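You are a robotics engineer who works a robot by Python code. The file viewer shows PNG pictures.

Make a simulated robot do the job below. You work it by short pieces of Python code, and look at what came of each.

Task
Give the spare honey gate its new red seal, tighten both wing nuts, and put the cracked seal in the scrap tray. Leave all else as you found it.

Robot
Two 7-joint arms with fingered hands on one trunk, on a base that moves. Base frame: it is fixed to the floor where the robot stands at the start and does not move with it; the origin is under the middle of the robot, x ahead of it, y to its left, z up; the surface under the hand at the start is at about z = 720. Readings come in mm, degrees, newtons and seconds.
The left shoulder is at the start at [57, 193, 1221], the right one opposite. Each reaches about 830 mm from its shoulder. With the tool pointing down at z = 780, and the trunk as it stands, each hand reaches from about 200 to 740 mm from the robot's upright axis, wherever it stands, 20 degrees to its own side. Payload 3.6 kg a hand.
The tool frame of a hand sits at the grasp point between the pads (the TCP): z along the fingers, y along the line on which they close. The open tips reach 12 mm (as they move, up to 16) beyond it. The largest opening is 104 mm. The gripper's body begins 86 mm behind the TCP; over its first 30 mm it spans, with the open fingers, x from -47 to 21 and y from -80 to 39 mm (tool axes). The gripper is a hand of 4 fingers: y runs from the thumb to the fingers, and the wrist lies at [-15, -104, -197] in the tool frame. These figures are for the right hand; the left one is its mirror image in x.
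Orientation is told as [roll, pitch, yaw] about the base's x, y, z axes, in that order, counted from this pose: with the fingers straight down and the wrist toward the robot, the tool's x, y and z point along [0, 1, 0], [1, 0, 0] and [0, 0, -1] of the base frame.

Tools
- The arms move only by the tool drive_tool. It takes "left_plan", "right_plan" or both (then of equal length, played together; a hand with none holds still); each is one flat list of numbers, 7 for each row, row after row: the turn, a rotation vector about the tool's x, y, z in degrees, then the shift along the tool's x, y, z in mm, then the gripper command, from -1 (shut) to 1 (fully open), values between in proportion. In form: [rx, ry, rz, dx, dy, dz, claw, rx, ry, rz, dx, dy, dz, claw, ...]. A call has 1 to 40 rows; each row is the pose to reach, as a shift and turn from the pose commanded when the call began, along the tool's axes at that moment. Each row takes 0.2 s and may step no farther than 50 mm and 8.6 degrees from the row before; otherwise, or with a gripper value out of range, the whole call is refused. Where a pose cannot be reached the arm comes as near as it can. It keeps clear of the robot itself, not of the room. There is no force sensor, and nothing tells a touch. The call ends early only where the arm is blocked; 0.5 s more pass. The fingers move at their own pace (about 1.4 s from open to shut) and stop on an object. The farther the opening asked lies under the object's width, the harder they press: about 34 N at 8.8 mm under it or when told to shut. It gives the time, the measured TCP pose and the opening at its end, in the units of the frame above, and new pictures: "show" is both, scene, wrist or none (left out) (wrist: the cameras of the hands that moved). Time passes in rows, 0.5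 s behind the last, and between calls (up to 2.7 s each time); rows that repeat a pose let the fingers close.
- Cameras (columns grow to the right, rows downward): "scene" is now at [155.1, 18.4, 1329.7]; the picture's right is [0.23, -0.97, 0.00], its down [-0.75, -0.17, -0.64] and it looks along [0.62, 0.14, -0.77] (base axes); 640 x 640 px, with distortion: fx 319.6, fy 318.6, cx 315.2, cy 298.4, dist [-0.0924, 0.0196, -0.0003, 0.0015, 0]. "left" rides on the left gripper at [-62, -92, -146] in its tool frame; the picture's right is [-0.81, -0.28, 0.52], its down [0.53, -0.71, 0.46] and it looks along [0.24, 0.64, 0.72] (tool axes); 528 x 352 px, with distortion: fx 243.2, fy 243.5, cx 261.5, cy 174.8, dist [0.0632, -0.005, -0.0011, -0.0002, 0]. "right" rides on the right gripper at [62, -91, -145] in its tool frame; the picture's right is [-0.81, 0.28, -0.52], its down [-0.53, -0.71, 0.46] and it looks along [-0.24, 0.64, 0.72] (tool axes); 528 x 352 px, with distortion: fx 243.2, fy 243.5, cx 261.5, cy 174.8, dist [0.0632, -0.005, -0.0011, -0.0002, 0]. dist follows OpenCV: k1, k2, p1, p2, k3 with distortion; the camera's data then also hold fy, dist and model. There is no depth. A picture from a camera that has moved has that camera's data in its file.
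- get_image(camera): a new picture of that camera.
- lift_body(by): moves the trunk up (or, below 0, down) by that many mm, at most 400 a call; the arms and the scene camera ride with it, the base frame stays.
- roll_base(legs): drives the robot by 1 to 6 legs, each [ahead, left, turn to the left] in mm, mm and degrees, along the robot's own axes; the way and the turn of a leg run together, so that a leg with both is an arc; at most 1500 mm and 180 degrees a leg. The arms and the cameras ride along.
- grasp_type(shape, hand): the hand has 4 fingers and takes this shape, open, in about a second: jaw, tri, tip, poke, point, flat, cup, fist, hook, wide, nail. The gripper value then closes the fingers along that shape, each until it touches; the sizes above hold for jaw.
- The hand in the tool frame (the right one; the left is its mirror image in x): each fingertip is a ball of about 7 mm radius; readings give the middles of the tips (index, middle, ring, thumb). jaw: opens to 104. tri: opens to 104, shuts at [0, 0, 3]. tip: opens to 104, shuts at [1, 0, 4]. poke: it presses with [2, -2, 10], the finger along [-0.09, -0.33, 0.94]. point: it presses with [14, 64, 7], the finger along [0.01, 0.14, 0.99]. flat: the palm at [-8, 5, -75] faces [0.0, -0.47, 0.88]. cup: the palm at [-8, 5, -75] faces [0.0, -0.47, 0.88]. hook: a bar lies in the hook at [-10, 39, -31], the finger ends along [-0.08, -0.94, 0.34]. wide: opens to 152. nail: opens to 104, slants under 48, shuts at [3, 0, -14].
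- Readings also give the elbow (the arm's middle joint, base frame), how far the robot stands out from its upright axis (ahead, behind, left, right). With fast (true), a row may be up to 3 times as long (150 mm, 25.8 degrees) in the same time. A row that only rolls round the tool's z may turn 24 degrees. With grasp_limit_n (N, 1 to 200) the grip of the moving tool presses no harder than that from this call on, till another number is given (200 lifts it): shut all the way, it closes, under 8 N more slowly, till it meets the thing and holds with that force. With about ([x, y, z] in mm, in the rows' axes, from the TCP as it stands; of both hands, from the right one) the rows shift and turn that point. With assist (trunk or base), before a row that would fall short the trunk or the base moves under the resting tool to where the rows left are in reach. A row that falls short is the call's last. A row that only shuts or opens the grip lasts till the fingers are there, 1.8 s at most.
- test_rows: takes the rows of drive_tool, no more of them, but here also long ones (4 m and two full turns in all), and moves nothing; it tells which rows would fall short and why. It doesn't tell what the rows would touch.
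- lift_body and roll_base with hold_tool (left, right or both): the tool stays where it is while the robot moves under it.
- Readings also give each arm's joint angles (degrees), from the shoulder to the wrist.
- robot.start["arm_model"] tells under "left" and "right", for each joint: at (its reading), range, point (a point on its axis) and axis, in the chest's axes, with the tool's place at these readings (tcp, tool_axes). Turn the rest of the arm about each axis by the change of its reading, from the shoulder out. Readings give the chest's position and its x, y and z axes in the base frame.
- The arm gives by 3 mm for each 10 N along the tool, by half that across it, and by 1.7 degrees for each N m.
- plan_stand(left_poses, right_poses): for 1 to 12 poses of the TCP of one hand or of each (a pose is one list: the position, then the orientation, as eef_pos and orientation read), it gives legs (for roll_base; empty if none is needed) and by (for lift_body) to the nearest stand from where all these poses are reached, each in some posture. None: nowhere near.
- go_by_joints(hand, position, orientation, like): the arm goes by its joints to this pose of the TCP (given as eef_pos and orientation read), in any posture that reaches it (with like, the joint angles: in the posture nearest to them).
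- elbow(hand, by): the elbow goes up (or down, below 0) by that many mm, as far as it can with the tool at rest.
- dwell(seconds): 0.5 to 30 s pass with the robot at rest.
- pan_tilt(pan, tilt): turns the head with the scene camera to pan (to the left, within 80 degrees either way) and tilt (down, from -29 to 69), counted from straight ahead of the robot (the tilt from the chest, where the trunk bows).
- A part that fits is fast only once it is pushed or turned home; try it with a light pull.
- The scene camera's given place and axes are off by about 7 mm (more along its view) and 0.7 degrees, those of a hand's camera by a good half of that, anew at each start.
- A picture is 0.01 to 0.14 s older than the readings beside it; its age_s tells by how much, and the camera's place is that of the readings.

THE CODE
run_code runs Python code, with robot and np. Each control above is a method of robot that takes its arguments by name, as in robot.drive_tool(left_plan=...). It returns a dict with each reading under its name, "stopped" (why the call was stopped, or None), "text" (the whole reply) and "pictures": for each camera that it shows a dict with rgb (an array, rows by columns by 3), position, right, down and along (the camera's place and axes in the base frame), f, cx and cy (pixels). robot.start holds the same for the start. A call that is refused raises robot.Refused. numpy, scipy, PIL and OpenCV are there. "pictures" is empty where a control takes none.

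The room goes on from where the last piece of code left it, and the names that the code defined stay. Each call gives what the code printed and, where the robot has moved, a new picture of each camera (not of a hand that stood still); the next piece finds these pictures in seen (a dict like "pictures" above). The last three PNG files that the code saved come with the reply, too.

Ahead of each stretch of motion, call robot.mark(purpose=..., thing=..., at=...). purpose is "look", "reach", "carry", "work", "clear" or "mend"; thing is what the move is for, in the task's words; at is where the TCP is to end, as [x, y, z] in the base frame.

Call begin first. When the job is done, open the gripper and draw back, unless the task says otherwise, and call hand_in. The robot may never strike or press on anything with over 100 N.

Request:
begin()

```text
The code runs in /workdir/runs/start0.
time_s: 0.0
left_eef_pos: [473.7, 312.9, 930.9]
left_orientation: [0.0, 0.1, 0.0]
left_opening: 103.8
left_shape: jaw
left_fingertips: [[-6.4, 58.2, 2.7], [11.3, 59.0, 4.1], [28.1, 60.4, 0.6], [0.5, -59.2, 1.7]]
left_joint angles: [32.8, 34.4, 5.8, 119.6, 33.1, -90.5, 11.9]
left_elbow: [129.1, 372.7, 976.9]
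right_eef_pos: [480.9, -122.8, 996.2]
right_orientation: [-0.1, 0.0, 0.1]
right_opening: 103.7
right_shape: jaw
right_fingertips: [[5.9, 58.7, 2.5], [-10.9, 59.8, 3.9], [-29.3, 58.2, 1.0], [0.2, -58.9, 2.4]]
right_joint angles: [52.4, 10.7, -18.3, 126.2, 8.4, -115.1, 23.4]
right_elbow: [231.2, -241.4, 965.4]
trunk travel left (down, up): [-450.0, 86.0]
robot x, y, heading: [3.8, 0.4, 0.0]
stands out: [556.0, 260.0, 442.0, 303.0]
chest position: [39.6, 0.2, 1229.2]
chest axes: [[0.9193, 0.0, -0.3935], [0.0, 1.0, 0.0], [0.3935, 0.0, 0.9193]]
head pan, tilt: [13.1, 50.6]
at 0 s; pictures: scene, right, left
```

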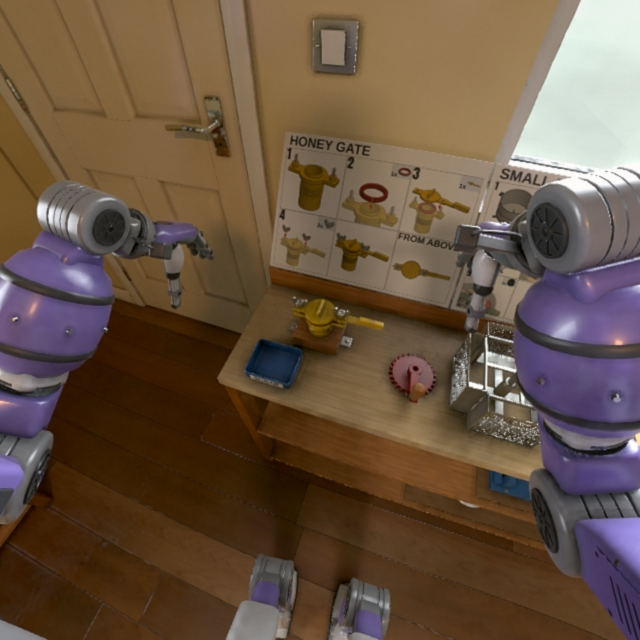

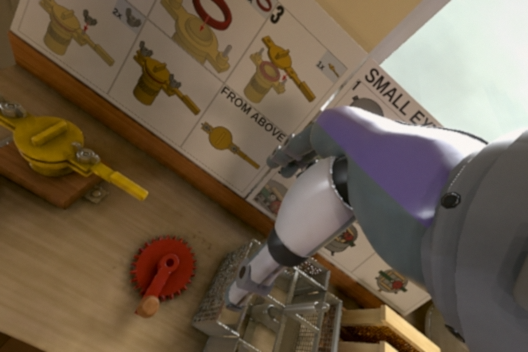

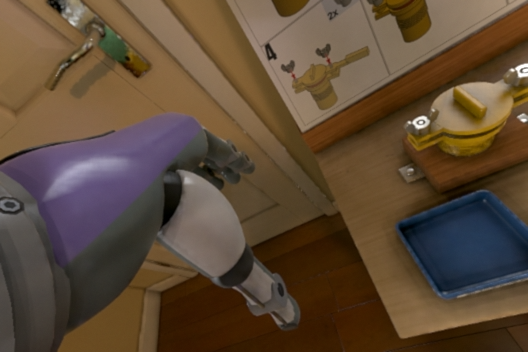

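```python
import numpy as np, cv2
from PIL import Image
print(robot.start.keys())
P=robot.start['pictures']
for k,v in P.items():
    print(k,{a:(b if a!='rgb' else b.shape) for a,b in v.items()})
def crop(img,box,s,name):
    im=Image.fromarray(img).crop(box)
    im=im.resize((int(im.width*s),int(im.height*s)),Image.LANCZOS)
    im.save(name)
crop(P['scene']['rgb'],(260,120,500,320),4.5,'a.png')
crop(P['scene']['rgb'],(210,270,450,420),4.5,'b.png')
crop(P['right']['rgb'],(0,0,380,240),3,'c.png')
print(robot.start['arm_model'])
```

```text
dict_keys(['stopped', 'text', 'time_s', 'left_eef_pos', 'left_orientation', 'left_opening', 'left_shape', 'left_fingertips', 'left_joint angles', 'left_elbow', 'right_eef_pos', 'right_orientation', 'right_opening', 'right_shape', 'right_fingertips', 'right_joint angles', 'right_elbow', 'trunk travel left (down, up)', 'robot x, y, heading', 'stands out', 'chest position', 'chest axes', 'head pan, tilt', 'pictures', 'arm_model'])
scene {'position': array([ 155.1,   18.4, 1329.7]), 'right': array([ 0.226 , -0.9741,  0.    ]), 'down': array([-0.7525, -0.1746, -0.635 ]), 'along': array([ 0.6186,  0.1435, -0.7725]), 'f': 319.6, 'cx': 315.2, 'cy': 298.4, 'fy': 318.6, 'dist': array([-0.0924,  0.0196, -0.0003,  0.0015,  0.    ]), 'model': 'radial', 'age_s': 0.064, 'rgb': (640, 640, 3)}
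right {'position': array([ 387.7,  -59.6, 1143.1]), 'right': array([ 0.2753, -0.8104,  0.5172]), 'down': array([-0.7129, -0.5329, -0.4558]), 'along': array([ 0.645 , -0.2432, -0.7245]), 'f': 243.2, 'cx': 261.5, 'cy': 174.8, 'fy': 243.5, 'dist': array([ 0.0632, -0.005 , -0.0011, -0.0002,  0.    ]), 'model': 'radial', 'age_s': 0.077, 'rgb': (352, 528, 3)}
left {'position': array([ 382.1,  250.1, 1078.8]), 'right': array([-0.2747, -0.8102, -0.5179]), 'down': array([-0.7131,  0.533 , -0.4554]), 'along': array([ 0.645 ,  0.2442, -0.7241]), 'f': 243.2, 'cx': 261.5, 'cy': 174.8, 'fy': 243.5, 'dist': array([ 0.0632, -0.005 , -0.0011, -0.0002,  0.    ]), 'model': 'radial', 'age_s': 0.091, 'rgb': (352, 528, 3)}
{'left': {'at': [32.84, 34.44, 5.84, 119.6, 33.13, -90.54, 11.91], 'range': [[-66.0, 170.0], [-23.0, 147.0], [-147.0, 147.0], [2.0, 144.0], [-164.0, 164.0], [-115.0, 115.0], [-172.0, 172.0]], 'point': [[20.0, 124.6, 0.0], [20.0, 192.6, 0.0], [61.9, 245.5, -64.9], [183.0, 371.5, -199.0], [250.0, 368.0, -129.5], [343.8, 327.6, 37.7], [391.5, 327.6, 10.3]], 'axis': [[0.0, -1.0, 0.0], [0.8402, 0.0, 0.5423], [-0.4473, -0.5656, 0.6929], [0.3906, -0.8204, -0.4175], [-0.4786, 0.2064, -0.8534], [-0.1027, -0.9785, -0.1791], [-0.8675, 0.0, 0.4975]], 'slides': [False, False, False, False, False, False, False], 'tcp': [517.4, 312.6, -102.6], 'tool_axes': [[0.0, 1.0, 0.0], [0.9194, 0.0, 0.3934], [0.3934, 0.0, -0.9194]]}, 'right': {'at': [52.44, 10.71, -18.33, 126.16, 8.41, -115.13, 23.37], 'range': [[-66.0, 170.0], [-23.0, 147.0], [-147.0, 147.0], [2.0, 144.0], [-164.0, 164.0], [-115.0, 115.0], [-172.0, 172.0]], 'point': [[20.0, -124.6, 0.0], [20.0, -192.6, 0.0], [92.9, -210.0, -56.1], [281.2, -241.6, -166.0], [314.5, -207.5, -81.8], [323.3, -137.2, 100.7], [371.0, -137.2, 73.4]], 'axis':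 [[0.0, -1.0, 0.0], [-0.6096, 0.0, -0.7927], [0.7789, -0.1858, -0.599], [0.0519, -0.9327, 0.3568], [0.0451, 0.3591, 0.9322], [0.1973, -0.918, 0.3441], [0.8674, -0.0001, -0.4976]], 'slides': [False, False, False, False, False, False, False], 'tcp': [496.9, -122.2, -39.6], 'tool_axes': [[0.0001, 1.0, 0.0001], [0.9194, -0.0001, 0.3933], [0.3933, 0.0, -0.9194]]}}
at 0 s; pictures: a.png, b.png, c.png
```

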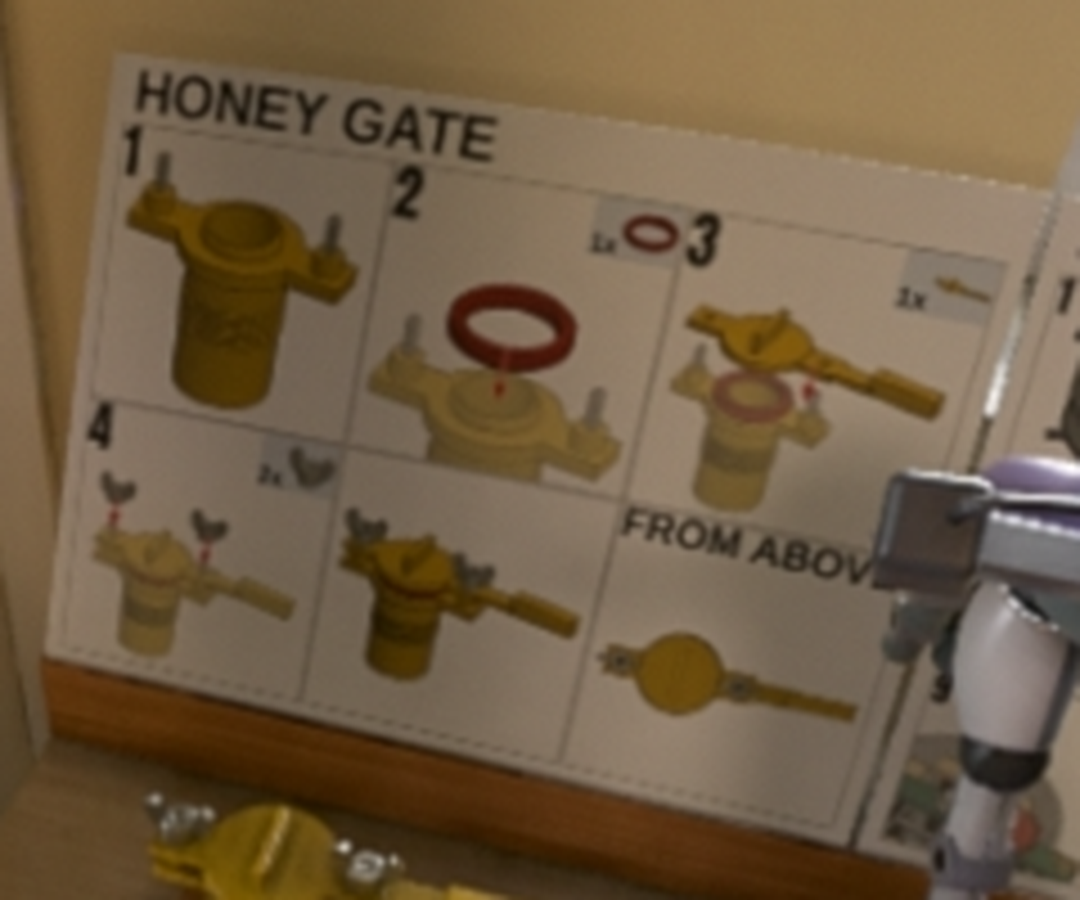

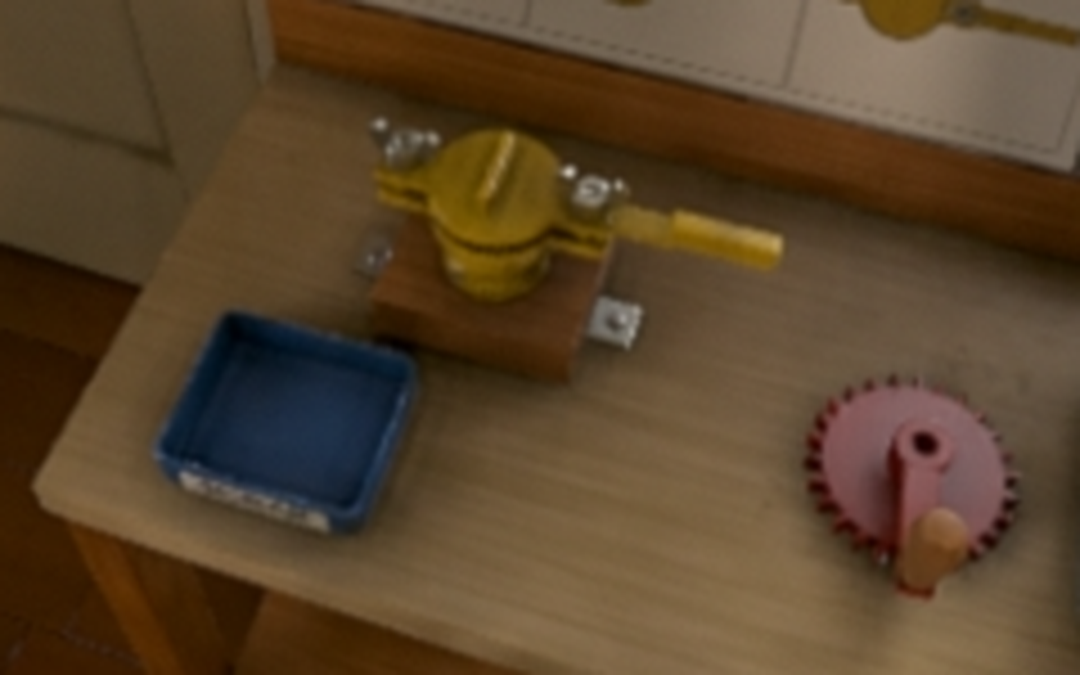

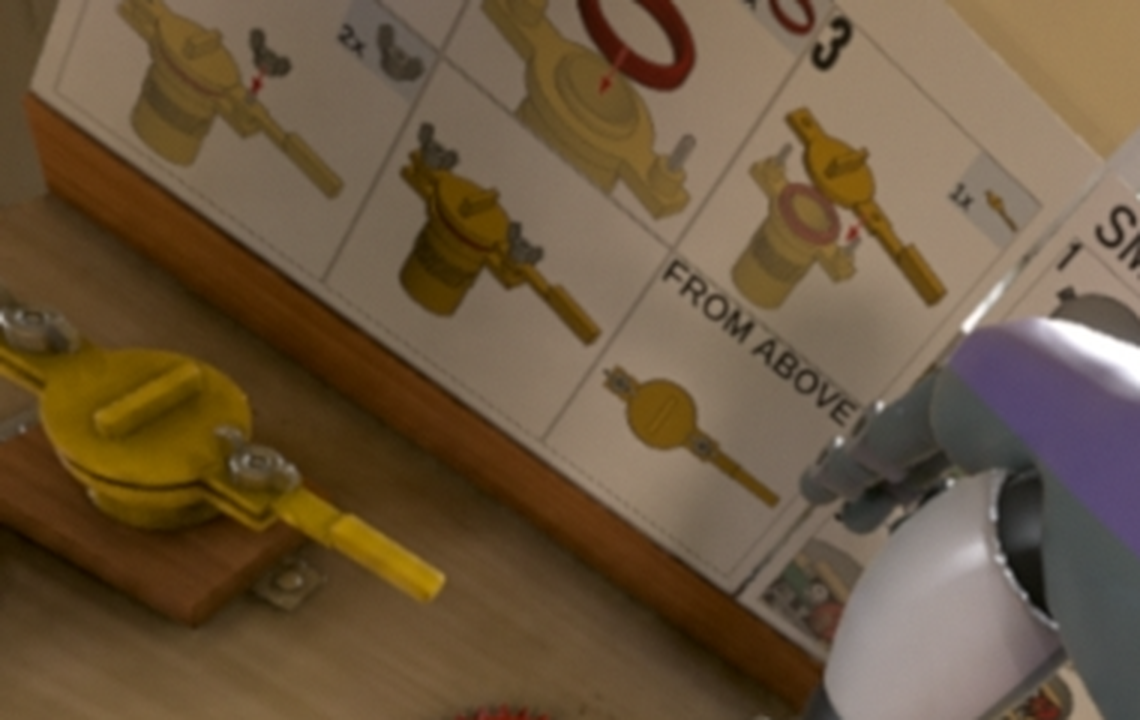

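```python
crop(P['scene']['rgb'],(400,300,640,560),4.2,'a.png')
crop(P['left']['rgb'],(300,0,528,352),3.2,'b.png')
crop(P['right']['rgb'],(120,170,528,352),3,'c.png')
```

```text
at 0 s; pictures: a.png, b.png, c.png
```

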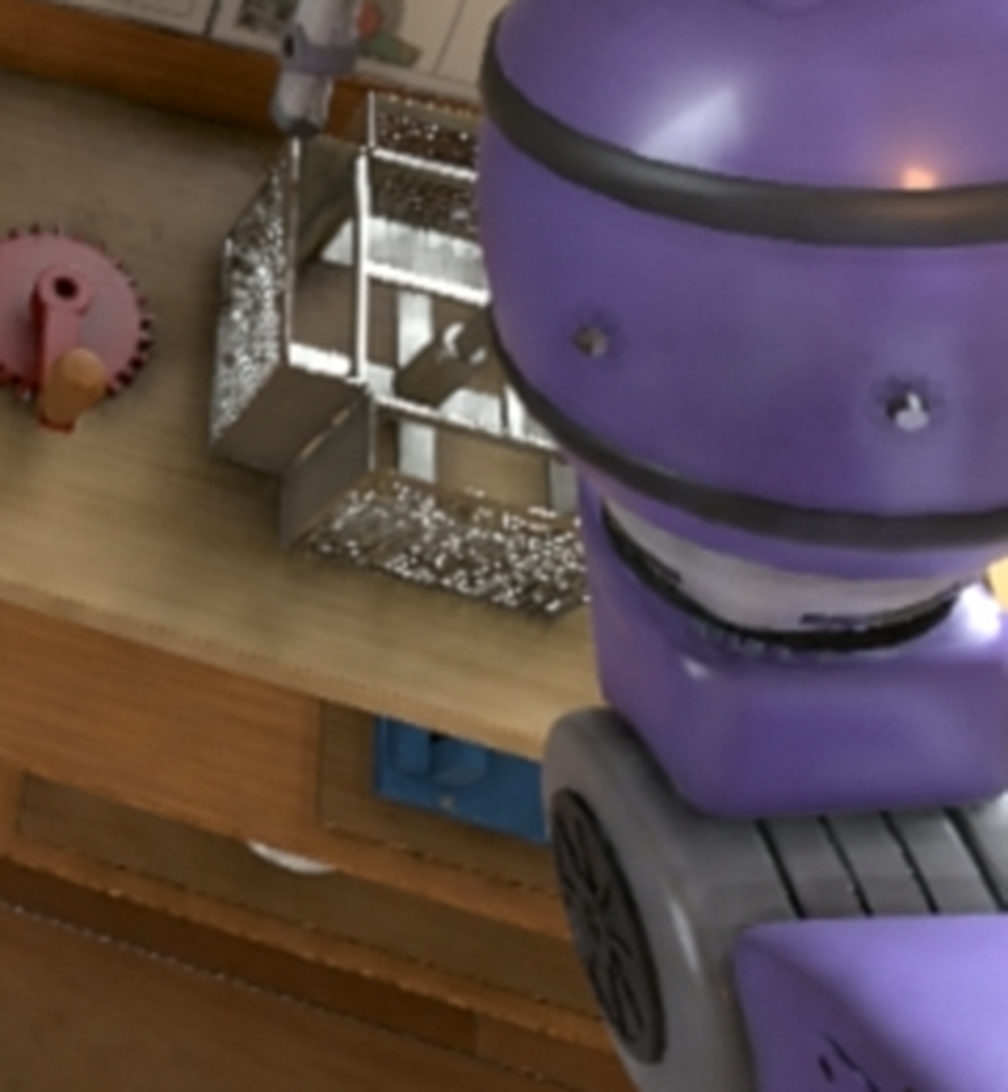

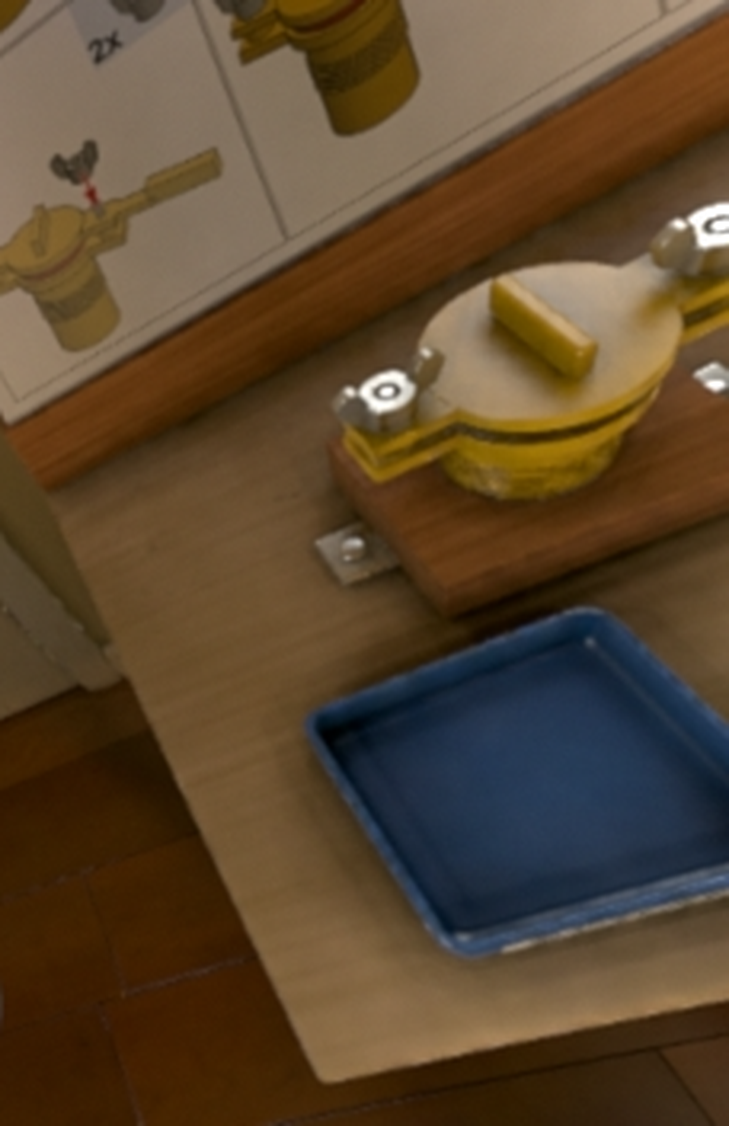

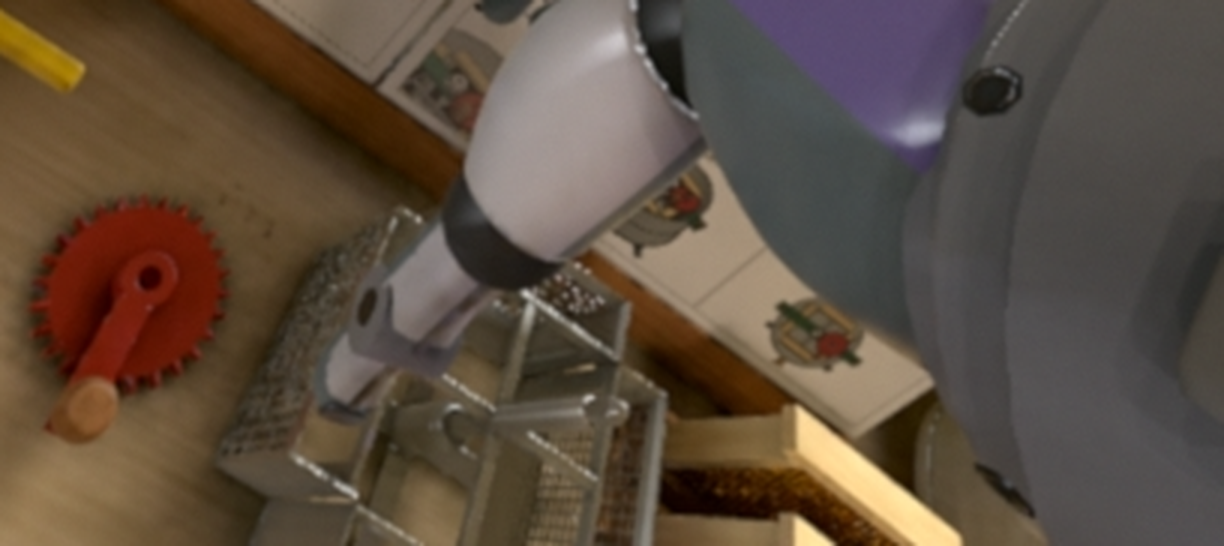

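```python
robot.mark(purpose="look",thing="new red seal",at=[480.9,-122.8,996.2])
r=robot.pan_tilt(pan=-45,tilt=42)
print(r['text'])
S1=r['pictures']['scene']
crop(S1['rgb'],(0,0,640,640),1.7,'a.png')
```

```text
time_s: 1.7
left_eef_pos: [473.7, 312.9, 930.9]
left_orientation: [0.0, 0.1, 0.0]
left_opening: 103.8
left_shape: jaw
left_fingertips: [[-6.4, 58.2, 2.7], [11.3, 59.0, 4.1], [28.1, 60.4, 0.6], [0.5, -59.2, 1.7]]
left_joint angles: [32.8, 34.4, 5.8, 119.6, 33.1, -90.5, 11.9]
left_elbow: [129.1, 372.7, 976.9]
right_eef_pos: [480.9, -122.8, 996.2]
right_orientation: [-0.1, 0.0, 0.1]
right_opening: 103.7
right_shape: jaw
right_fingertips: [[5.9, 58.7, 2.5], [-10.9, 59.8, 3.9], [-29.3, 58.2, 1.0], [0.2, -58.9, 2.4]]
right_joint angles: [52.4, 10.7, -18.3, 126.2, 8.4, -115.1, 23.4]
right_elbow: [231.2, -241.4, 965.4]
trunk travel left (down, up): [-450.0, 86.0]
robot x, y, heading: [3.8, 0.4, 0.0]
stands out: [556.0, 260.0, 442.0, 303.0]
chest position: [39.6, 0.2, 1229.2]
chest axes: [[0.9193, 0.0, -0.3935], [0.0, 1.0, 0.0], [0.3935, 0.0, 0.9193]]
head pan, tilt: [-45.1, 42.0]
at 2 s; pictures: scene, a.png
```

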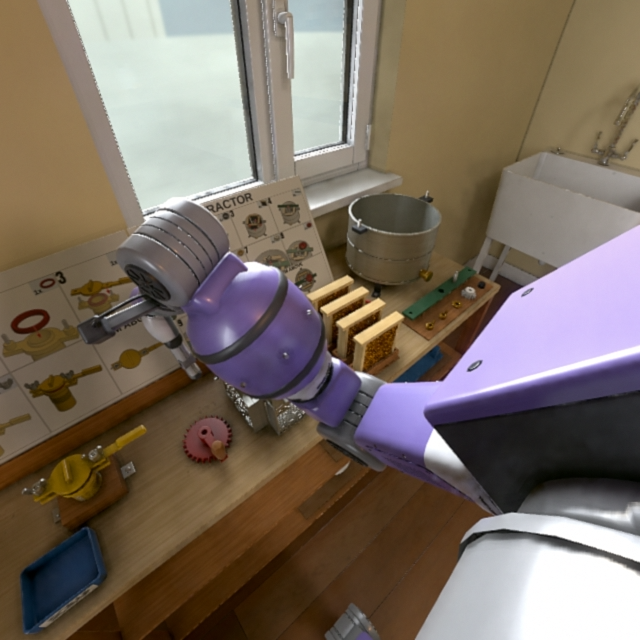

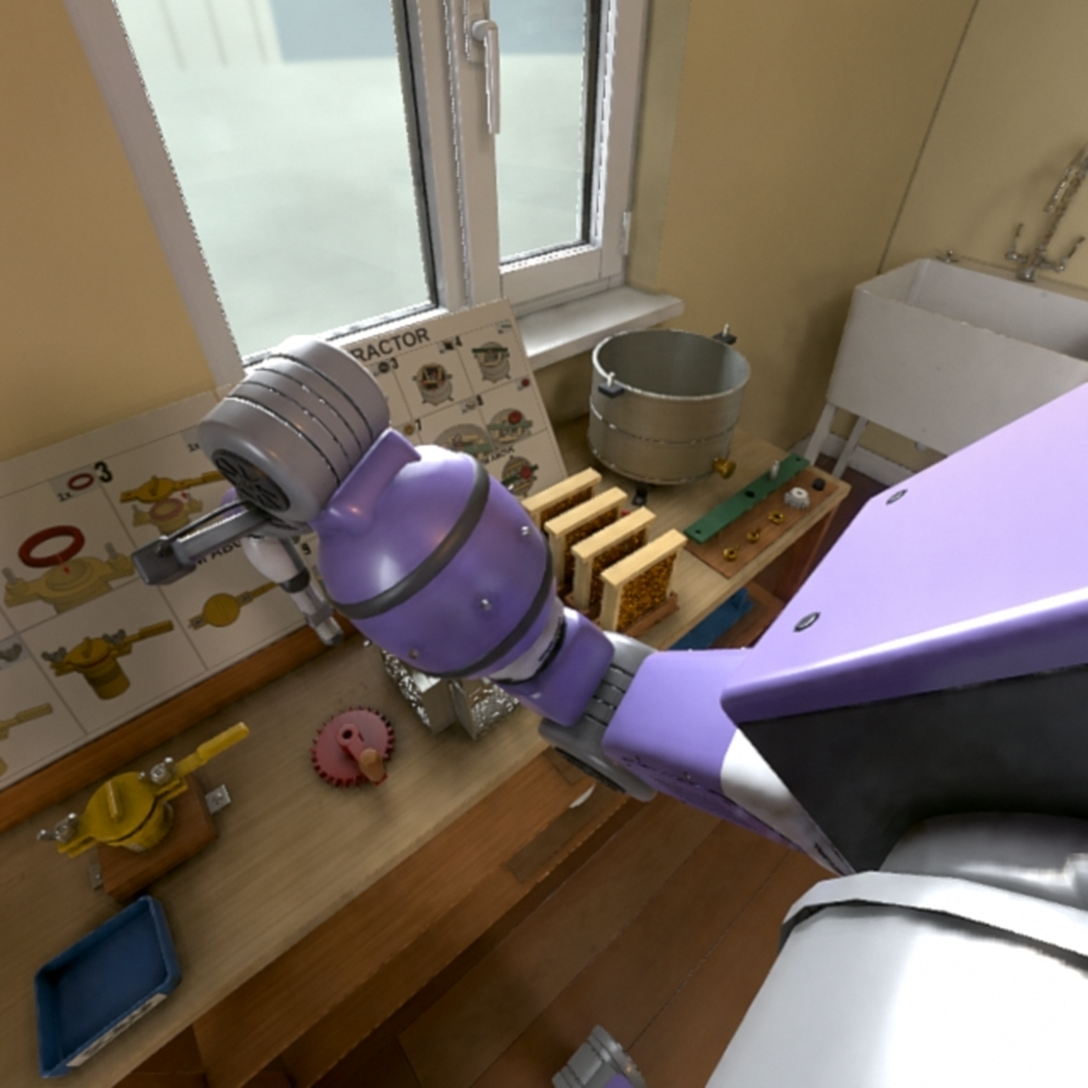

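```python
crop(S1['rgb'],(290,170,520,420),4.4,'b.png')
r=robot.pan_tilt(pan=75,tilt=42)
S2=r['pictures']['scene']
crop(S2['rgb'],(0,0,640,640),1.7,'a.png')
```

```text
at 4 s; pictures: scene, b.png, a.png
```

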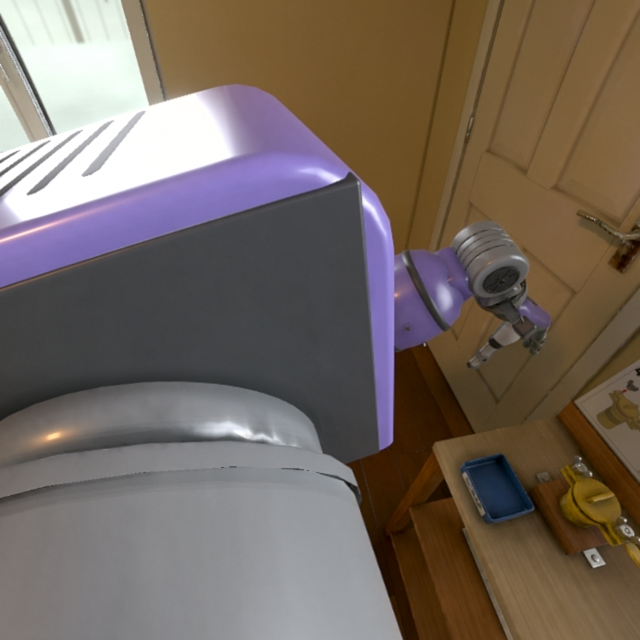

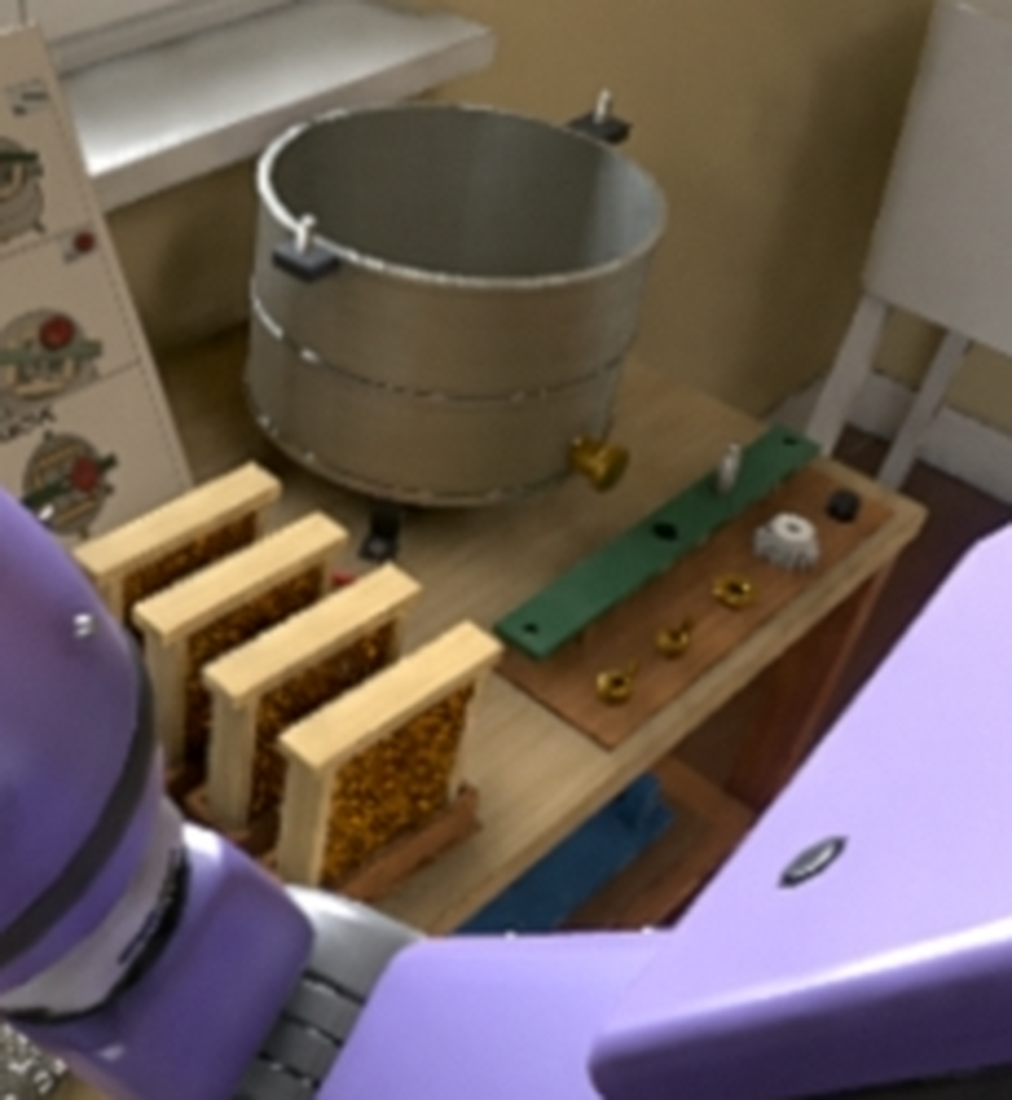

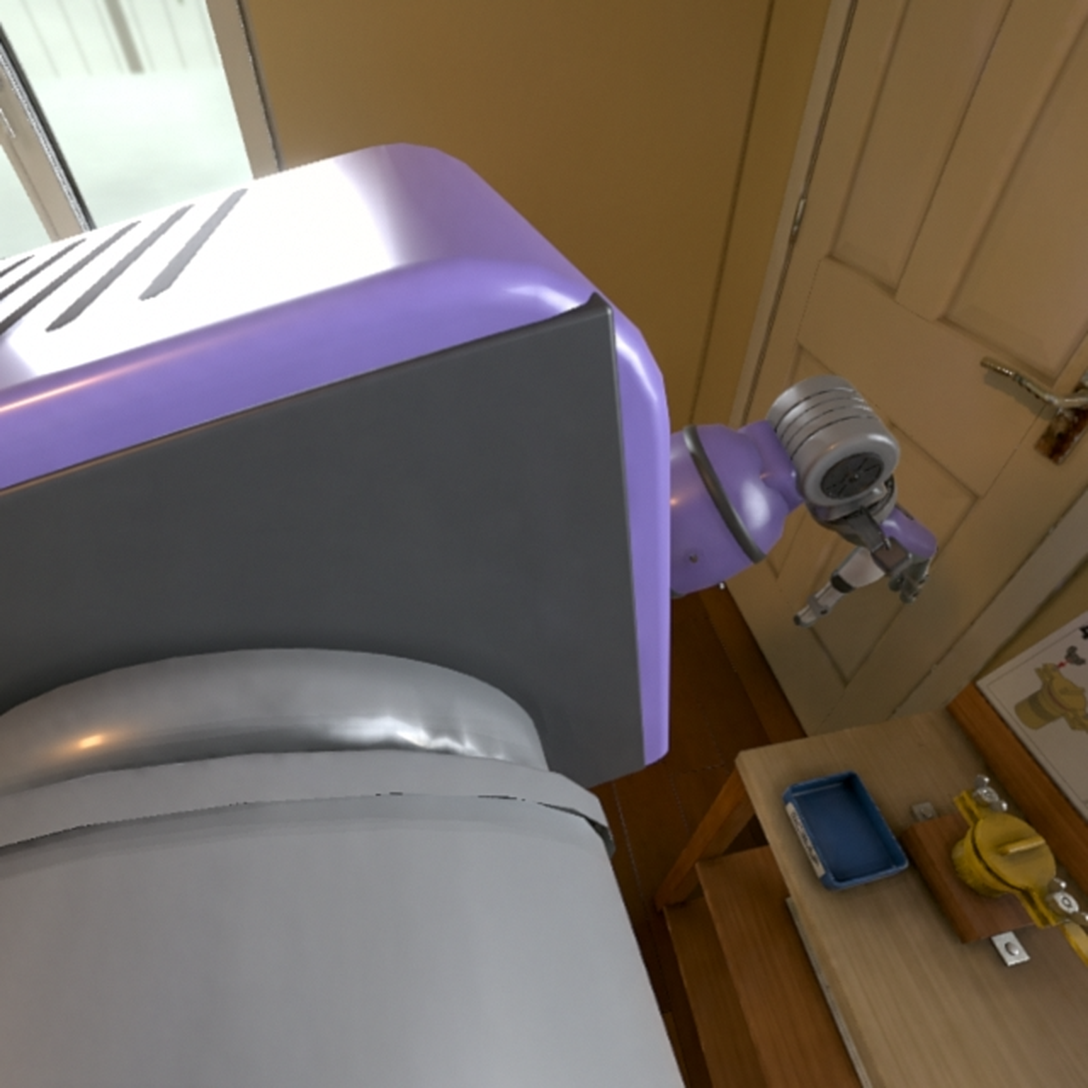

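```python
def Kd(c):
    return np.array([[c['f'],0,c['cx']],[0,c.get('fy',c['f']),c['cy']],[0,0,1.]]),np.array(c['dist'],float)
def Rc(c):
    R=np.array([c['right'],c['down'],c['along']],float)
    u,_,vt=np.linalg.svd(R); return u@vt
def ray(c,u,v):
    K,d=Kd(c)
    p=cv2.undistortPointsIter(np.array([[[u,v]]],float),K,d,None,None,(3,100,1e-9))[0,0]
    w=Rc(c).T@np.array([p[0],p[1],1.]); return np.array(c['position'],float),w/np.linalg.norm(w)
def onz(c,u,v,z):
    o,w=ray(c,u,v); return o+w*(z-o[2])/w[2]
def proj(c,X):
    X=np.atleast_2d(np.array(X,float)); K,d=Kd(c)
    Y=(X-np.array(c['position']))@Rc(c).T
    return cv2.projectPoints(Y.reshape(-1,1,3),np.zeros(3),np.zeros(3),K,d)[0].reshape(-1,2)
def tri(obs):
    A=np.zeros((3,3));b=np.zeros(3);L=[]
    for c,u,v in obs:
        o,w=ray(c,u,v);M=np.eye(3)-np.outer(w,w);A+=M;b+=M@o;L.append((o,M))
    X=np.linalg.solve(A,b)
    return X.round(1),[round(float(np.linalg.norm(M@(X-o))),1) for o,M in L]
def zoom(c,box,s,name,pts=None,grid=10,gain=1.0):
    img=c['rgb'] if isinstance(c,dict) else c
    x0,y0,x1,y1=box
    sub=np.clip(img[y0:y1,x0:x1].astype(float)*gain,0,255).astype(np.uint8)
    im=cv2.resize(sub,None,fx=s,fy=s,interpolation=cv2.INTER_CUBIC)
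    f=lambda u,v:(int(round((u-x0+.5)*s-.5)),int(round((v-y0+.5)*s-.5)))
    if grid:
        for u in range((x0//grid+1)*grid,x1,grid):
            a=f(u,y0);cv2.line(im,(a[0],0),(a[0],8),(255,255,255),1);cv2.putText(im,str(u),(a[0]-12,20),0,.38,(255,255,255),1)
        for v in range((y0//grid+1)*grid,y1,grid):
            a=f(x0,v);cv2.line(im,(0,a[1]),(8,a[1]),(255,255,255),1);cv2.putText(im,str(v),(10,a[1]+4),0,.38,(255,255,255),1)
    if pts is not None:
        for u,v in pts: cv2.circle(im,f(u,v),2,(0,255,255),-1)
    Image.fromarray(im).save(name)
S0=P['scene'];R0=P['right'];L0=P['left']
print('red',onz(S1,367,302,725))
for n,(u,v) in dict(tl=(218,380),bl=(271,286),fr=(530,478)).items(): print(n,onz(S0,u,v,720))
print('right corner',onz(S1,500,286,720))
zoom(S1,(340,275,400,335),14,'a.png')
zoom(S0,(280,285,400,365),9,'b.png',gain=1.3)
zoom(R0,(0,85,160,215),7,'c.png',gain=1.4)
```

```text
red [ 507.777699   -642.89607987  725.        ]
tl [384.52274745 278.0014455  720.        ]
bl [657.8776707  251.09692832 720.        ]
fr [ 327.73164981 -329.91064503  720.        ]
right corner [  258.44470257 -1003.3649633    720.        ]
at 4 s; pictures: a.png, b.png, c.png
```

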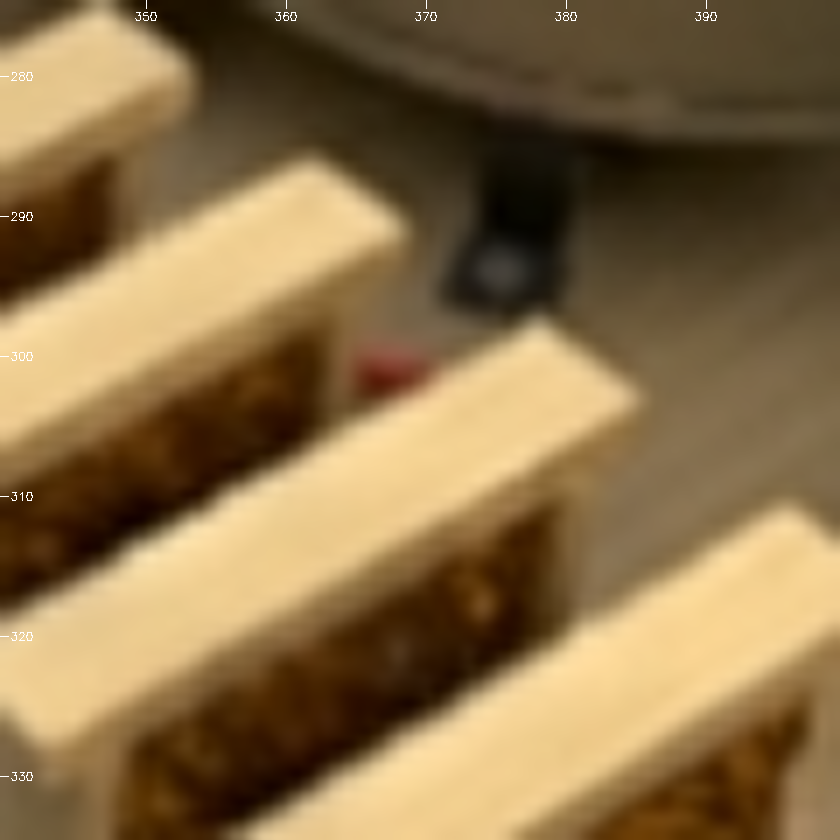

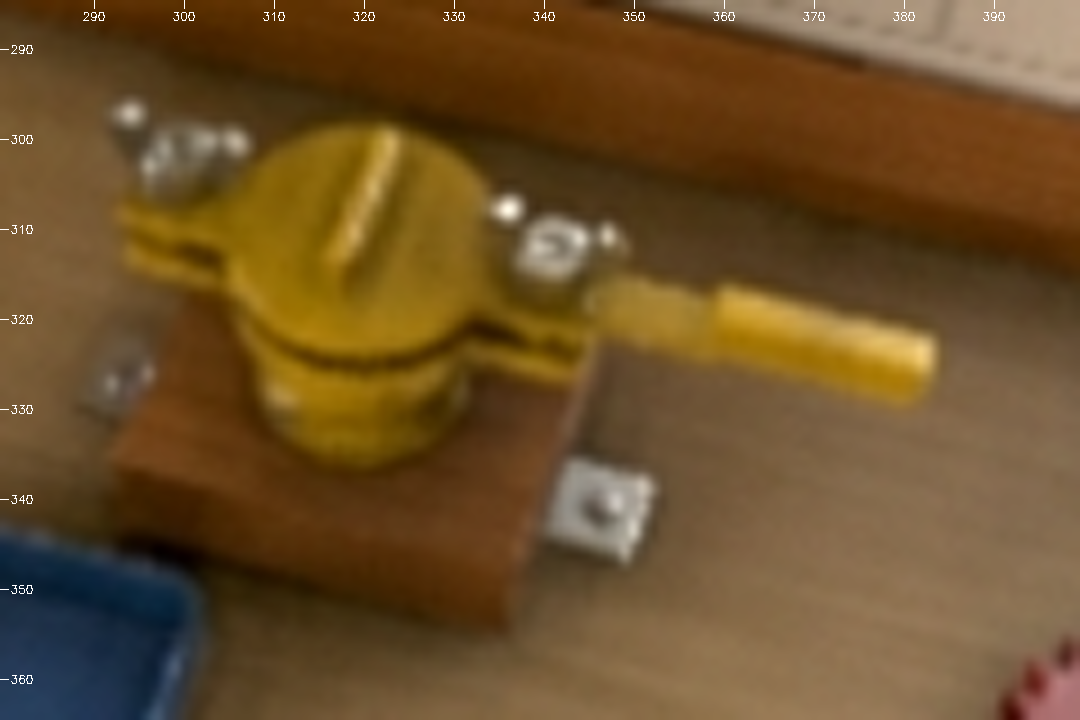

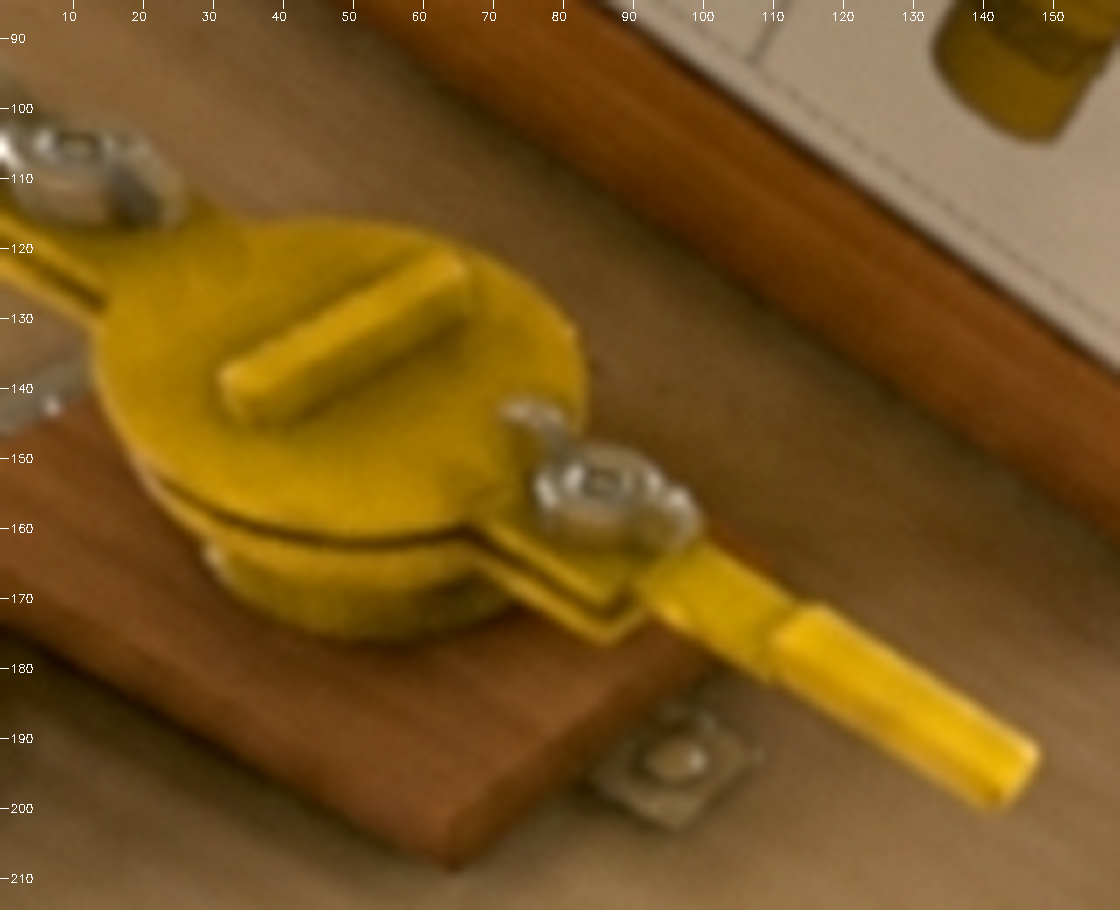

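```python
zoom(L0,(395,50,528,200),7,'a.png',gain=1.1)
zoom(S1,(10,415,160,540),7,'b.png',gain=1.3)
zoom(S2,(520,440,640,580),7,'c.png',gain=1.3)
```

```text
at 4 s; pictures: a.png, b.png, c.png
```

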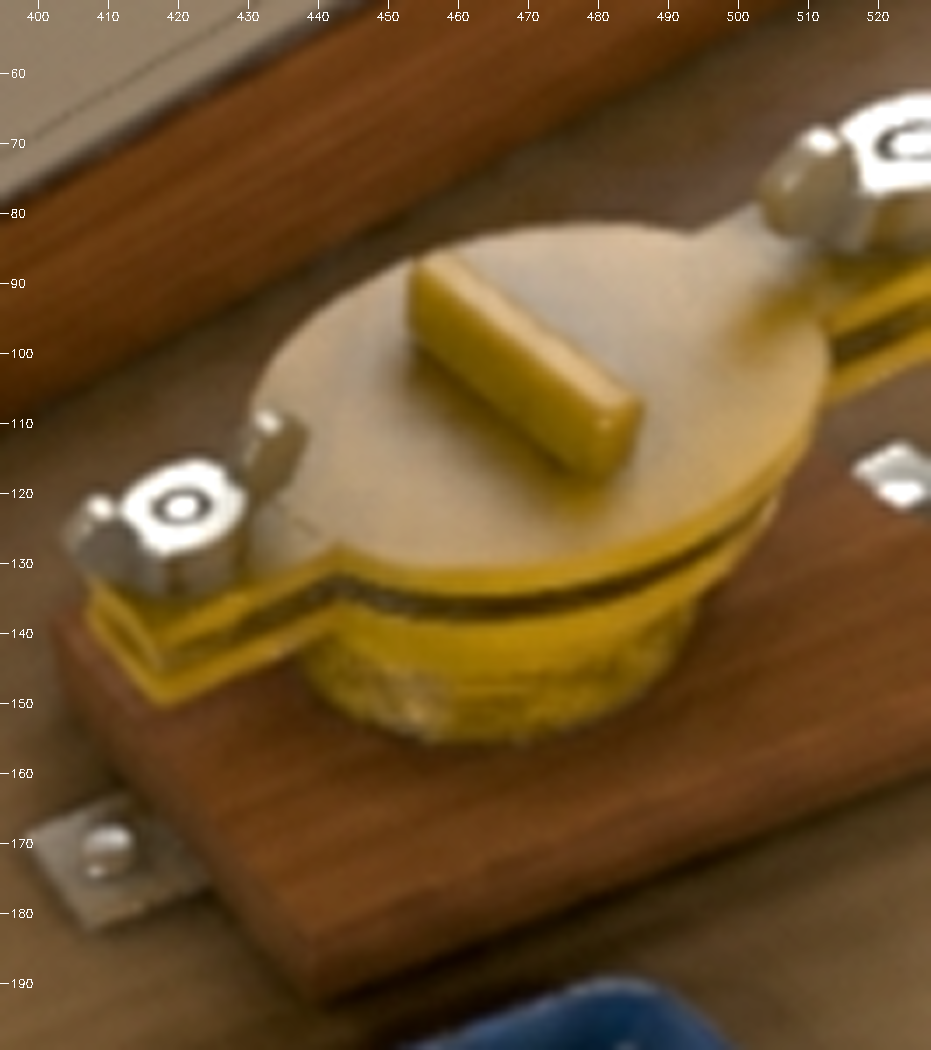

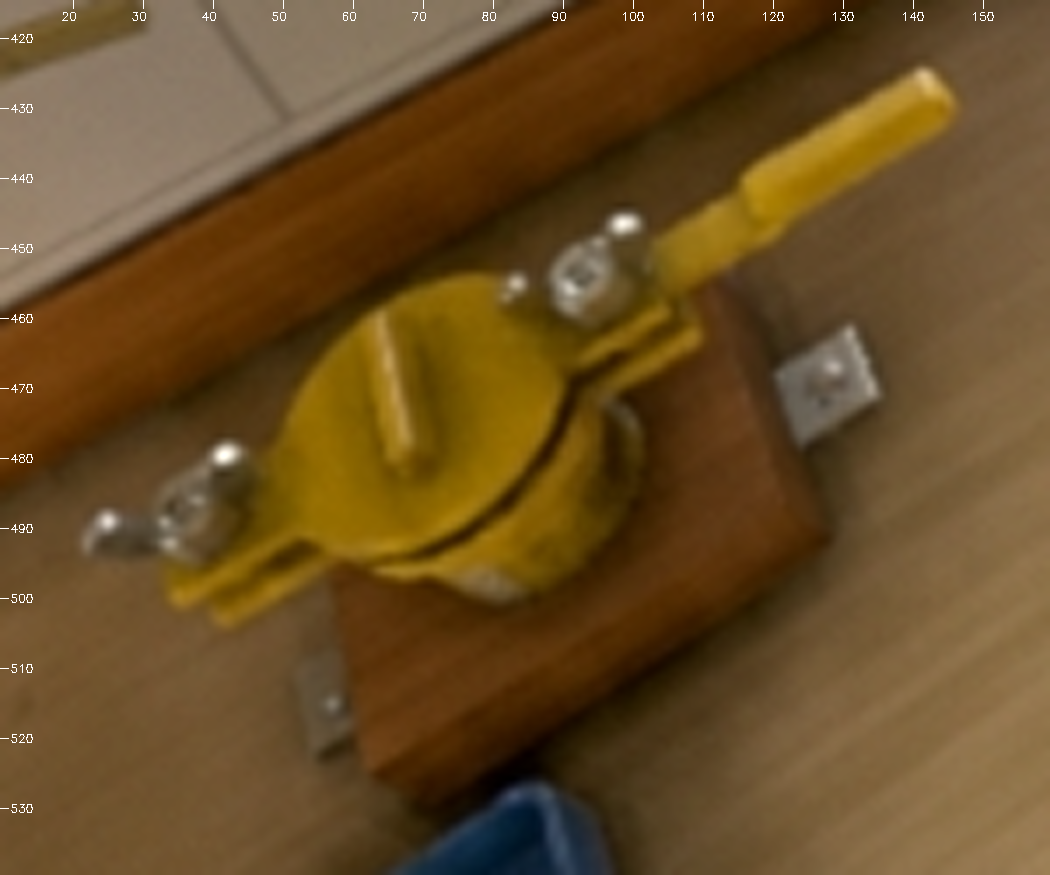

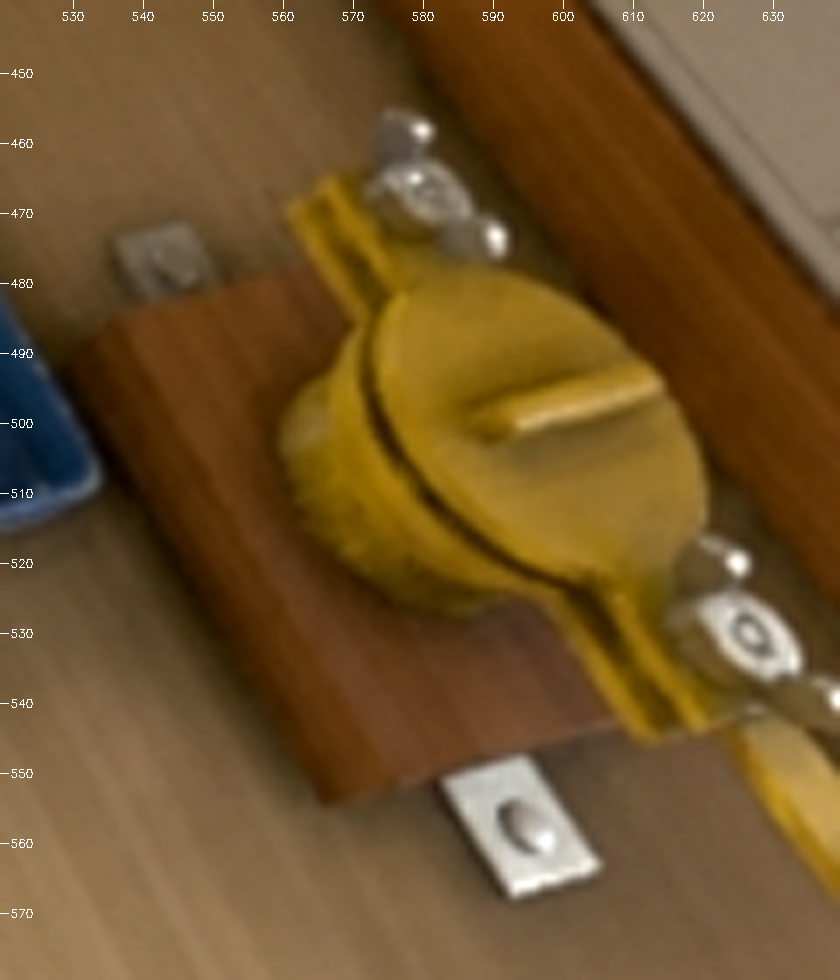

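```python
obs=dict(
 nutL=[(L0,420.5,122),(R0,10.5,105.5),(S0,299.7,302),(S1,35.5,487),(S2,580.7,466.7)],
 nutR=[(L0,525.5,69.5),(R0,86,153.5),(S0,341,311.7),(S1,92.5,454),(S2,627,530)],
 ribN=[(L0,483,107.5),(R0,34,138.5),(S0,317.7,312),(S1,67,478.5),(S2,593,499.5)],
 ribF=[(L0,456,87),(R0,63.5,121.5),(S0,323,299.5),(S1,63.5,459.5),(S2,613,493.5)],
 scrR=[(L0,524,118),(R0,96,193),(S0,347,340.7),(S1,128,469.5),(S2,595,557.5)],
 scrL=[(L0,410,171),(S0,293.5,326),(S1,56.7,515.5),(S2,544.5,477.5)],
 hend=[(R0,146,194),(S0,383,323.5),(S1,143,426)],
)
for k,o in obs.items():
    print(k,tri(o), 'hands only', tri(o[:2]))
```

```text
nutL (array([552.6, 144.2, 817.3]), [1.4, 2.5, 3.3, 5.6, 5.9]) hands only (array([554.8, 144.2, 814.6]), [1.4, 1.4])
nutR (array([542.9,  55.5, 820. ]), [2.2, 3.0, 1.3, 6.4, 6.4]) hands only (array([544.9,  54.7, 817. ]), [2.0, 2.0])
ribN (array([529.9, 100.9, 820.4]), [2.5, 2.0, 0.7, 5.7, 5.8]) hands only (array([531.3, 101.1, 817.2]), [1.7, 1.7])
ribF (array([566.4,  97.5, 820.2]), [2.0, 2.0, 2.0, 4.9, 6.3]) hands only (array([568.1,  98. , 818. ]), [1.6, 1.6])
scrR (array([540.1,  36.4, 725.5]), [2.0, 3.2, 3.5, 8.0, 6.0]) hands only (array([542.7,  36.8, 725.9]), [0.6, 0.6])
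scrL (array([547.5, 162.5, 728.7]), [3.8, 2.9, 8.1, 8.0]) hands only (array([555.2, 162.7, 715.5]), [0.7, 0.7])
hend (array([540.5, -27.9, 805.7]), [2.0, 3.3, 4.2]) hands only (array([539.4, -29.5, 810.6]), [1.6, 1.6])
at 4 s; pictures: none, as the robot has not moved
```

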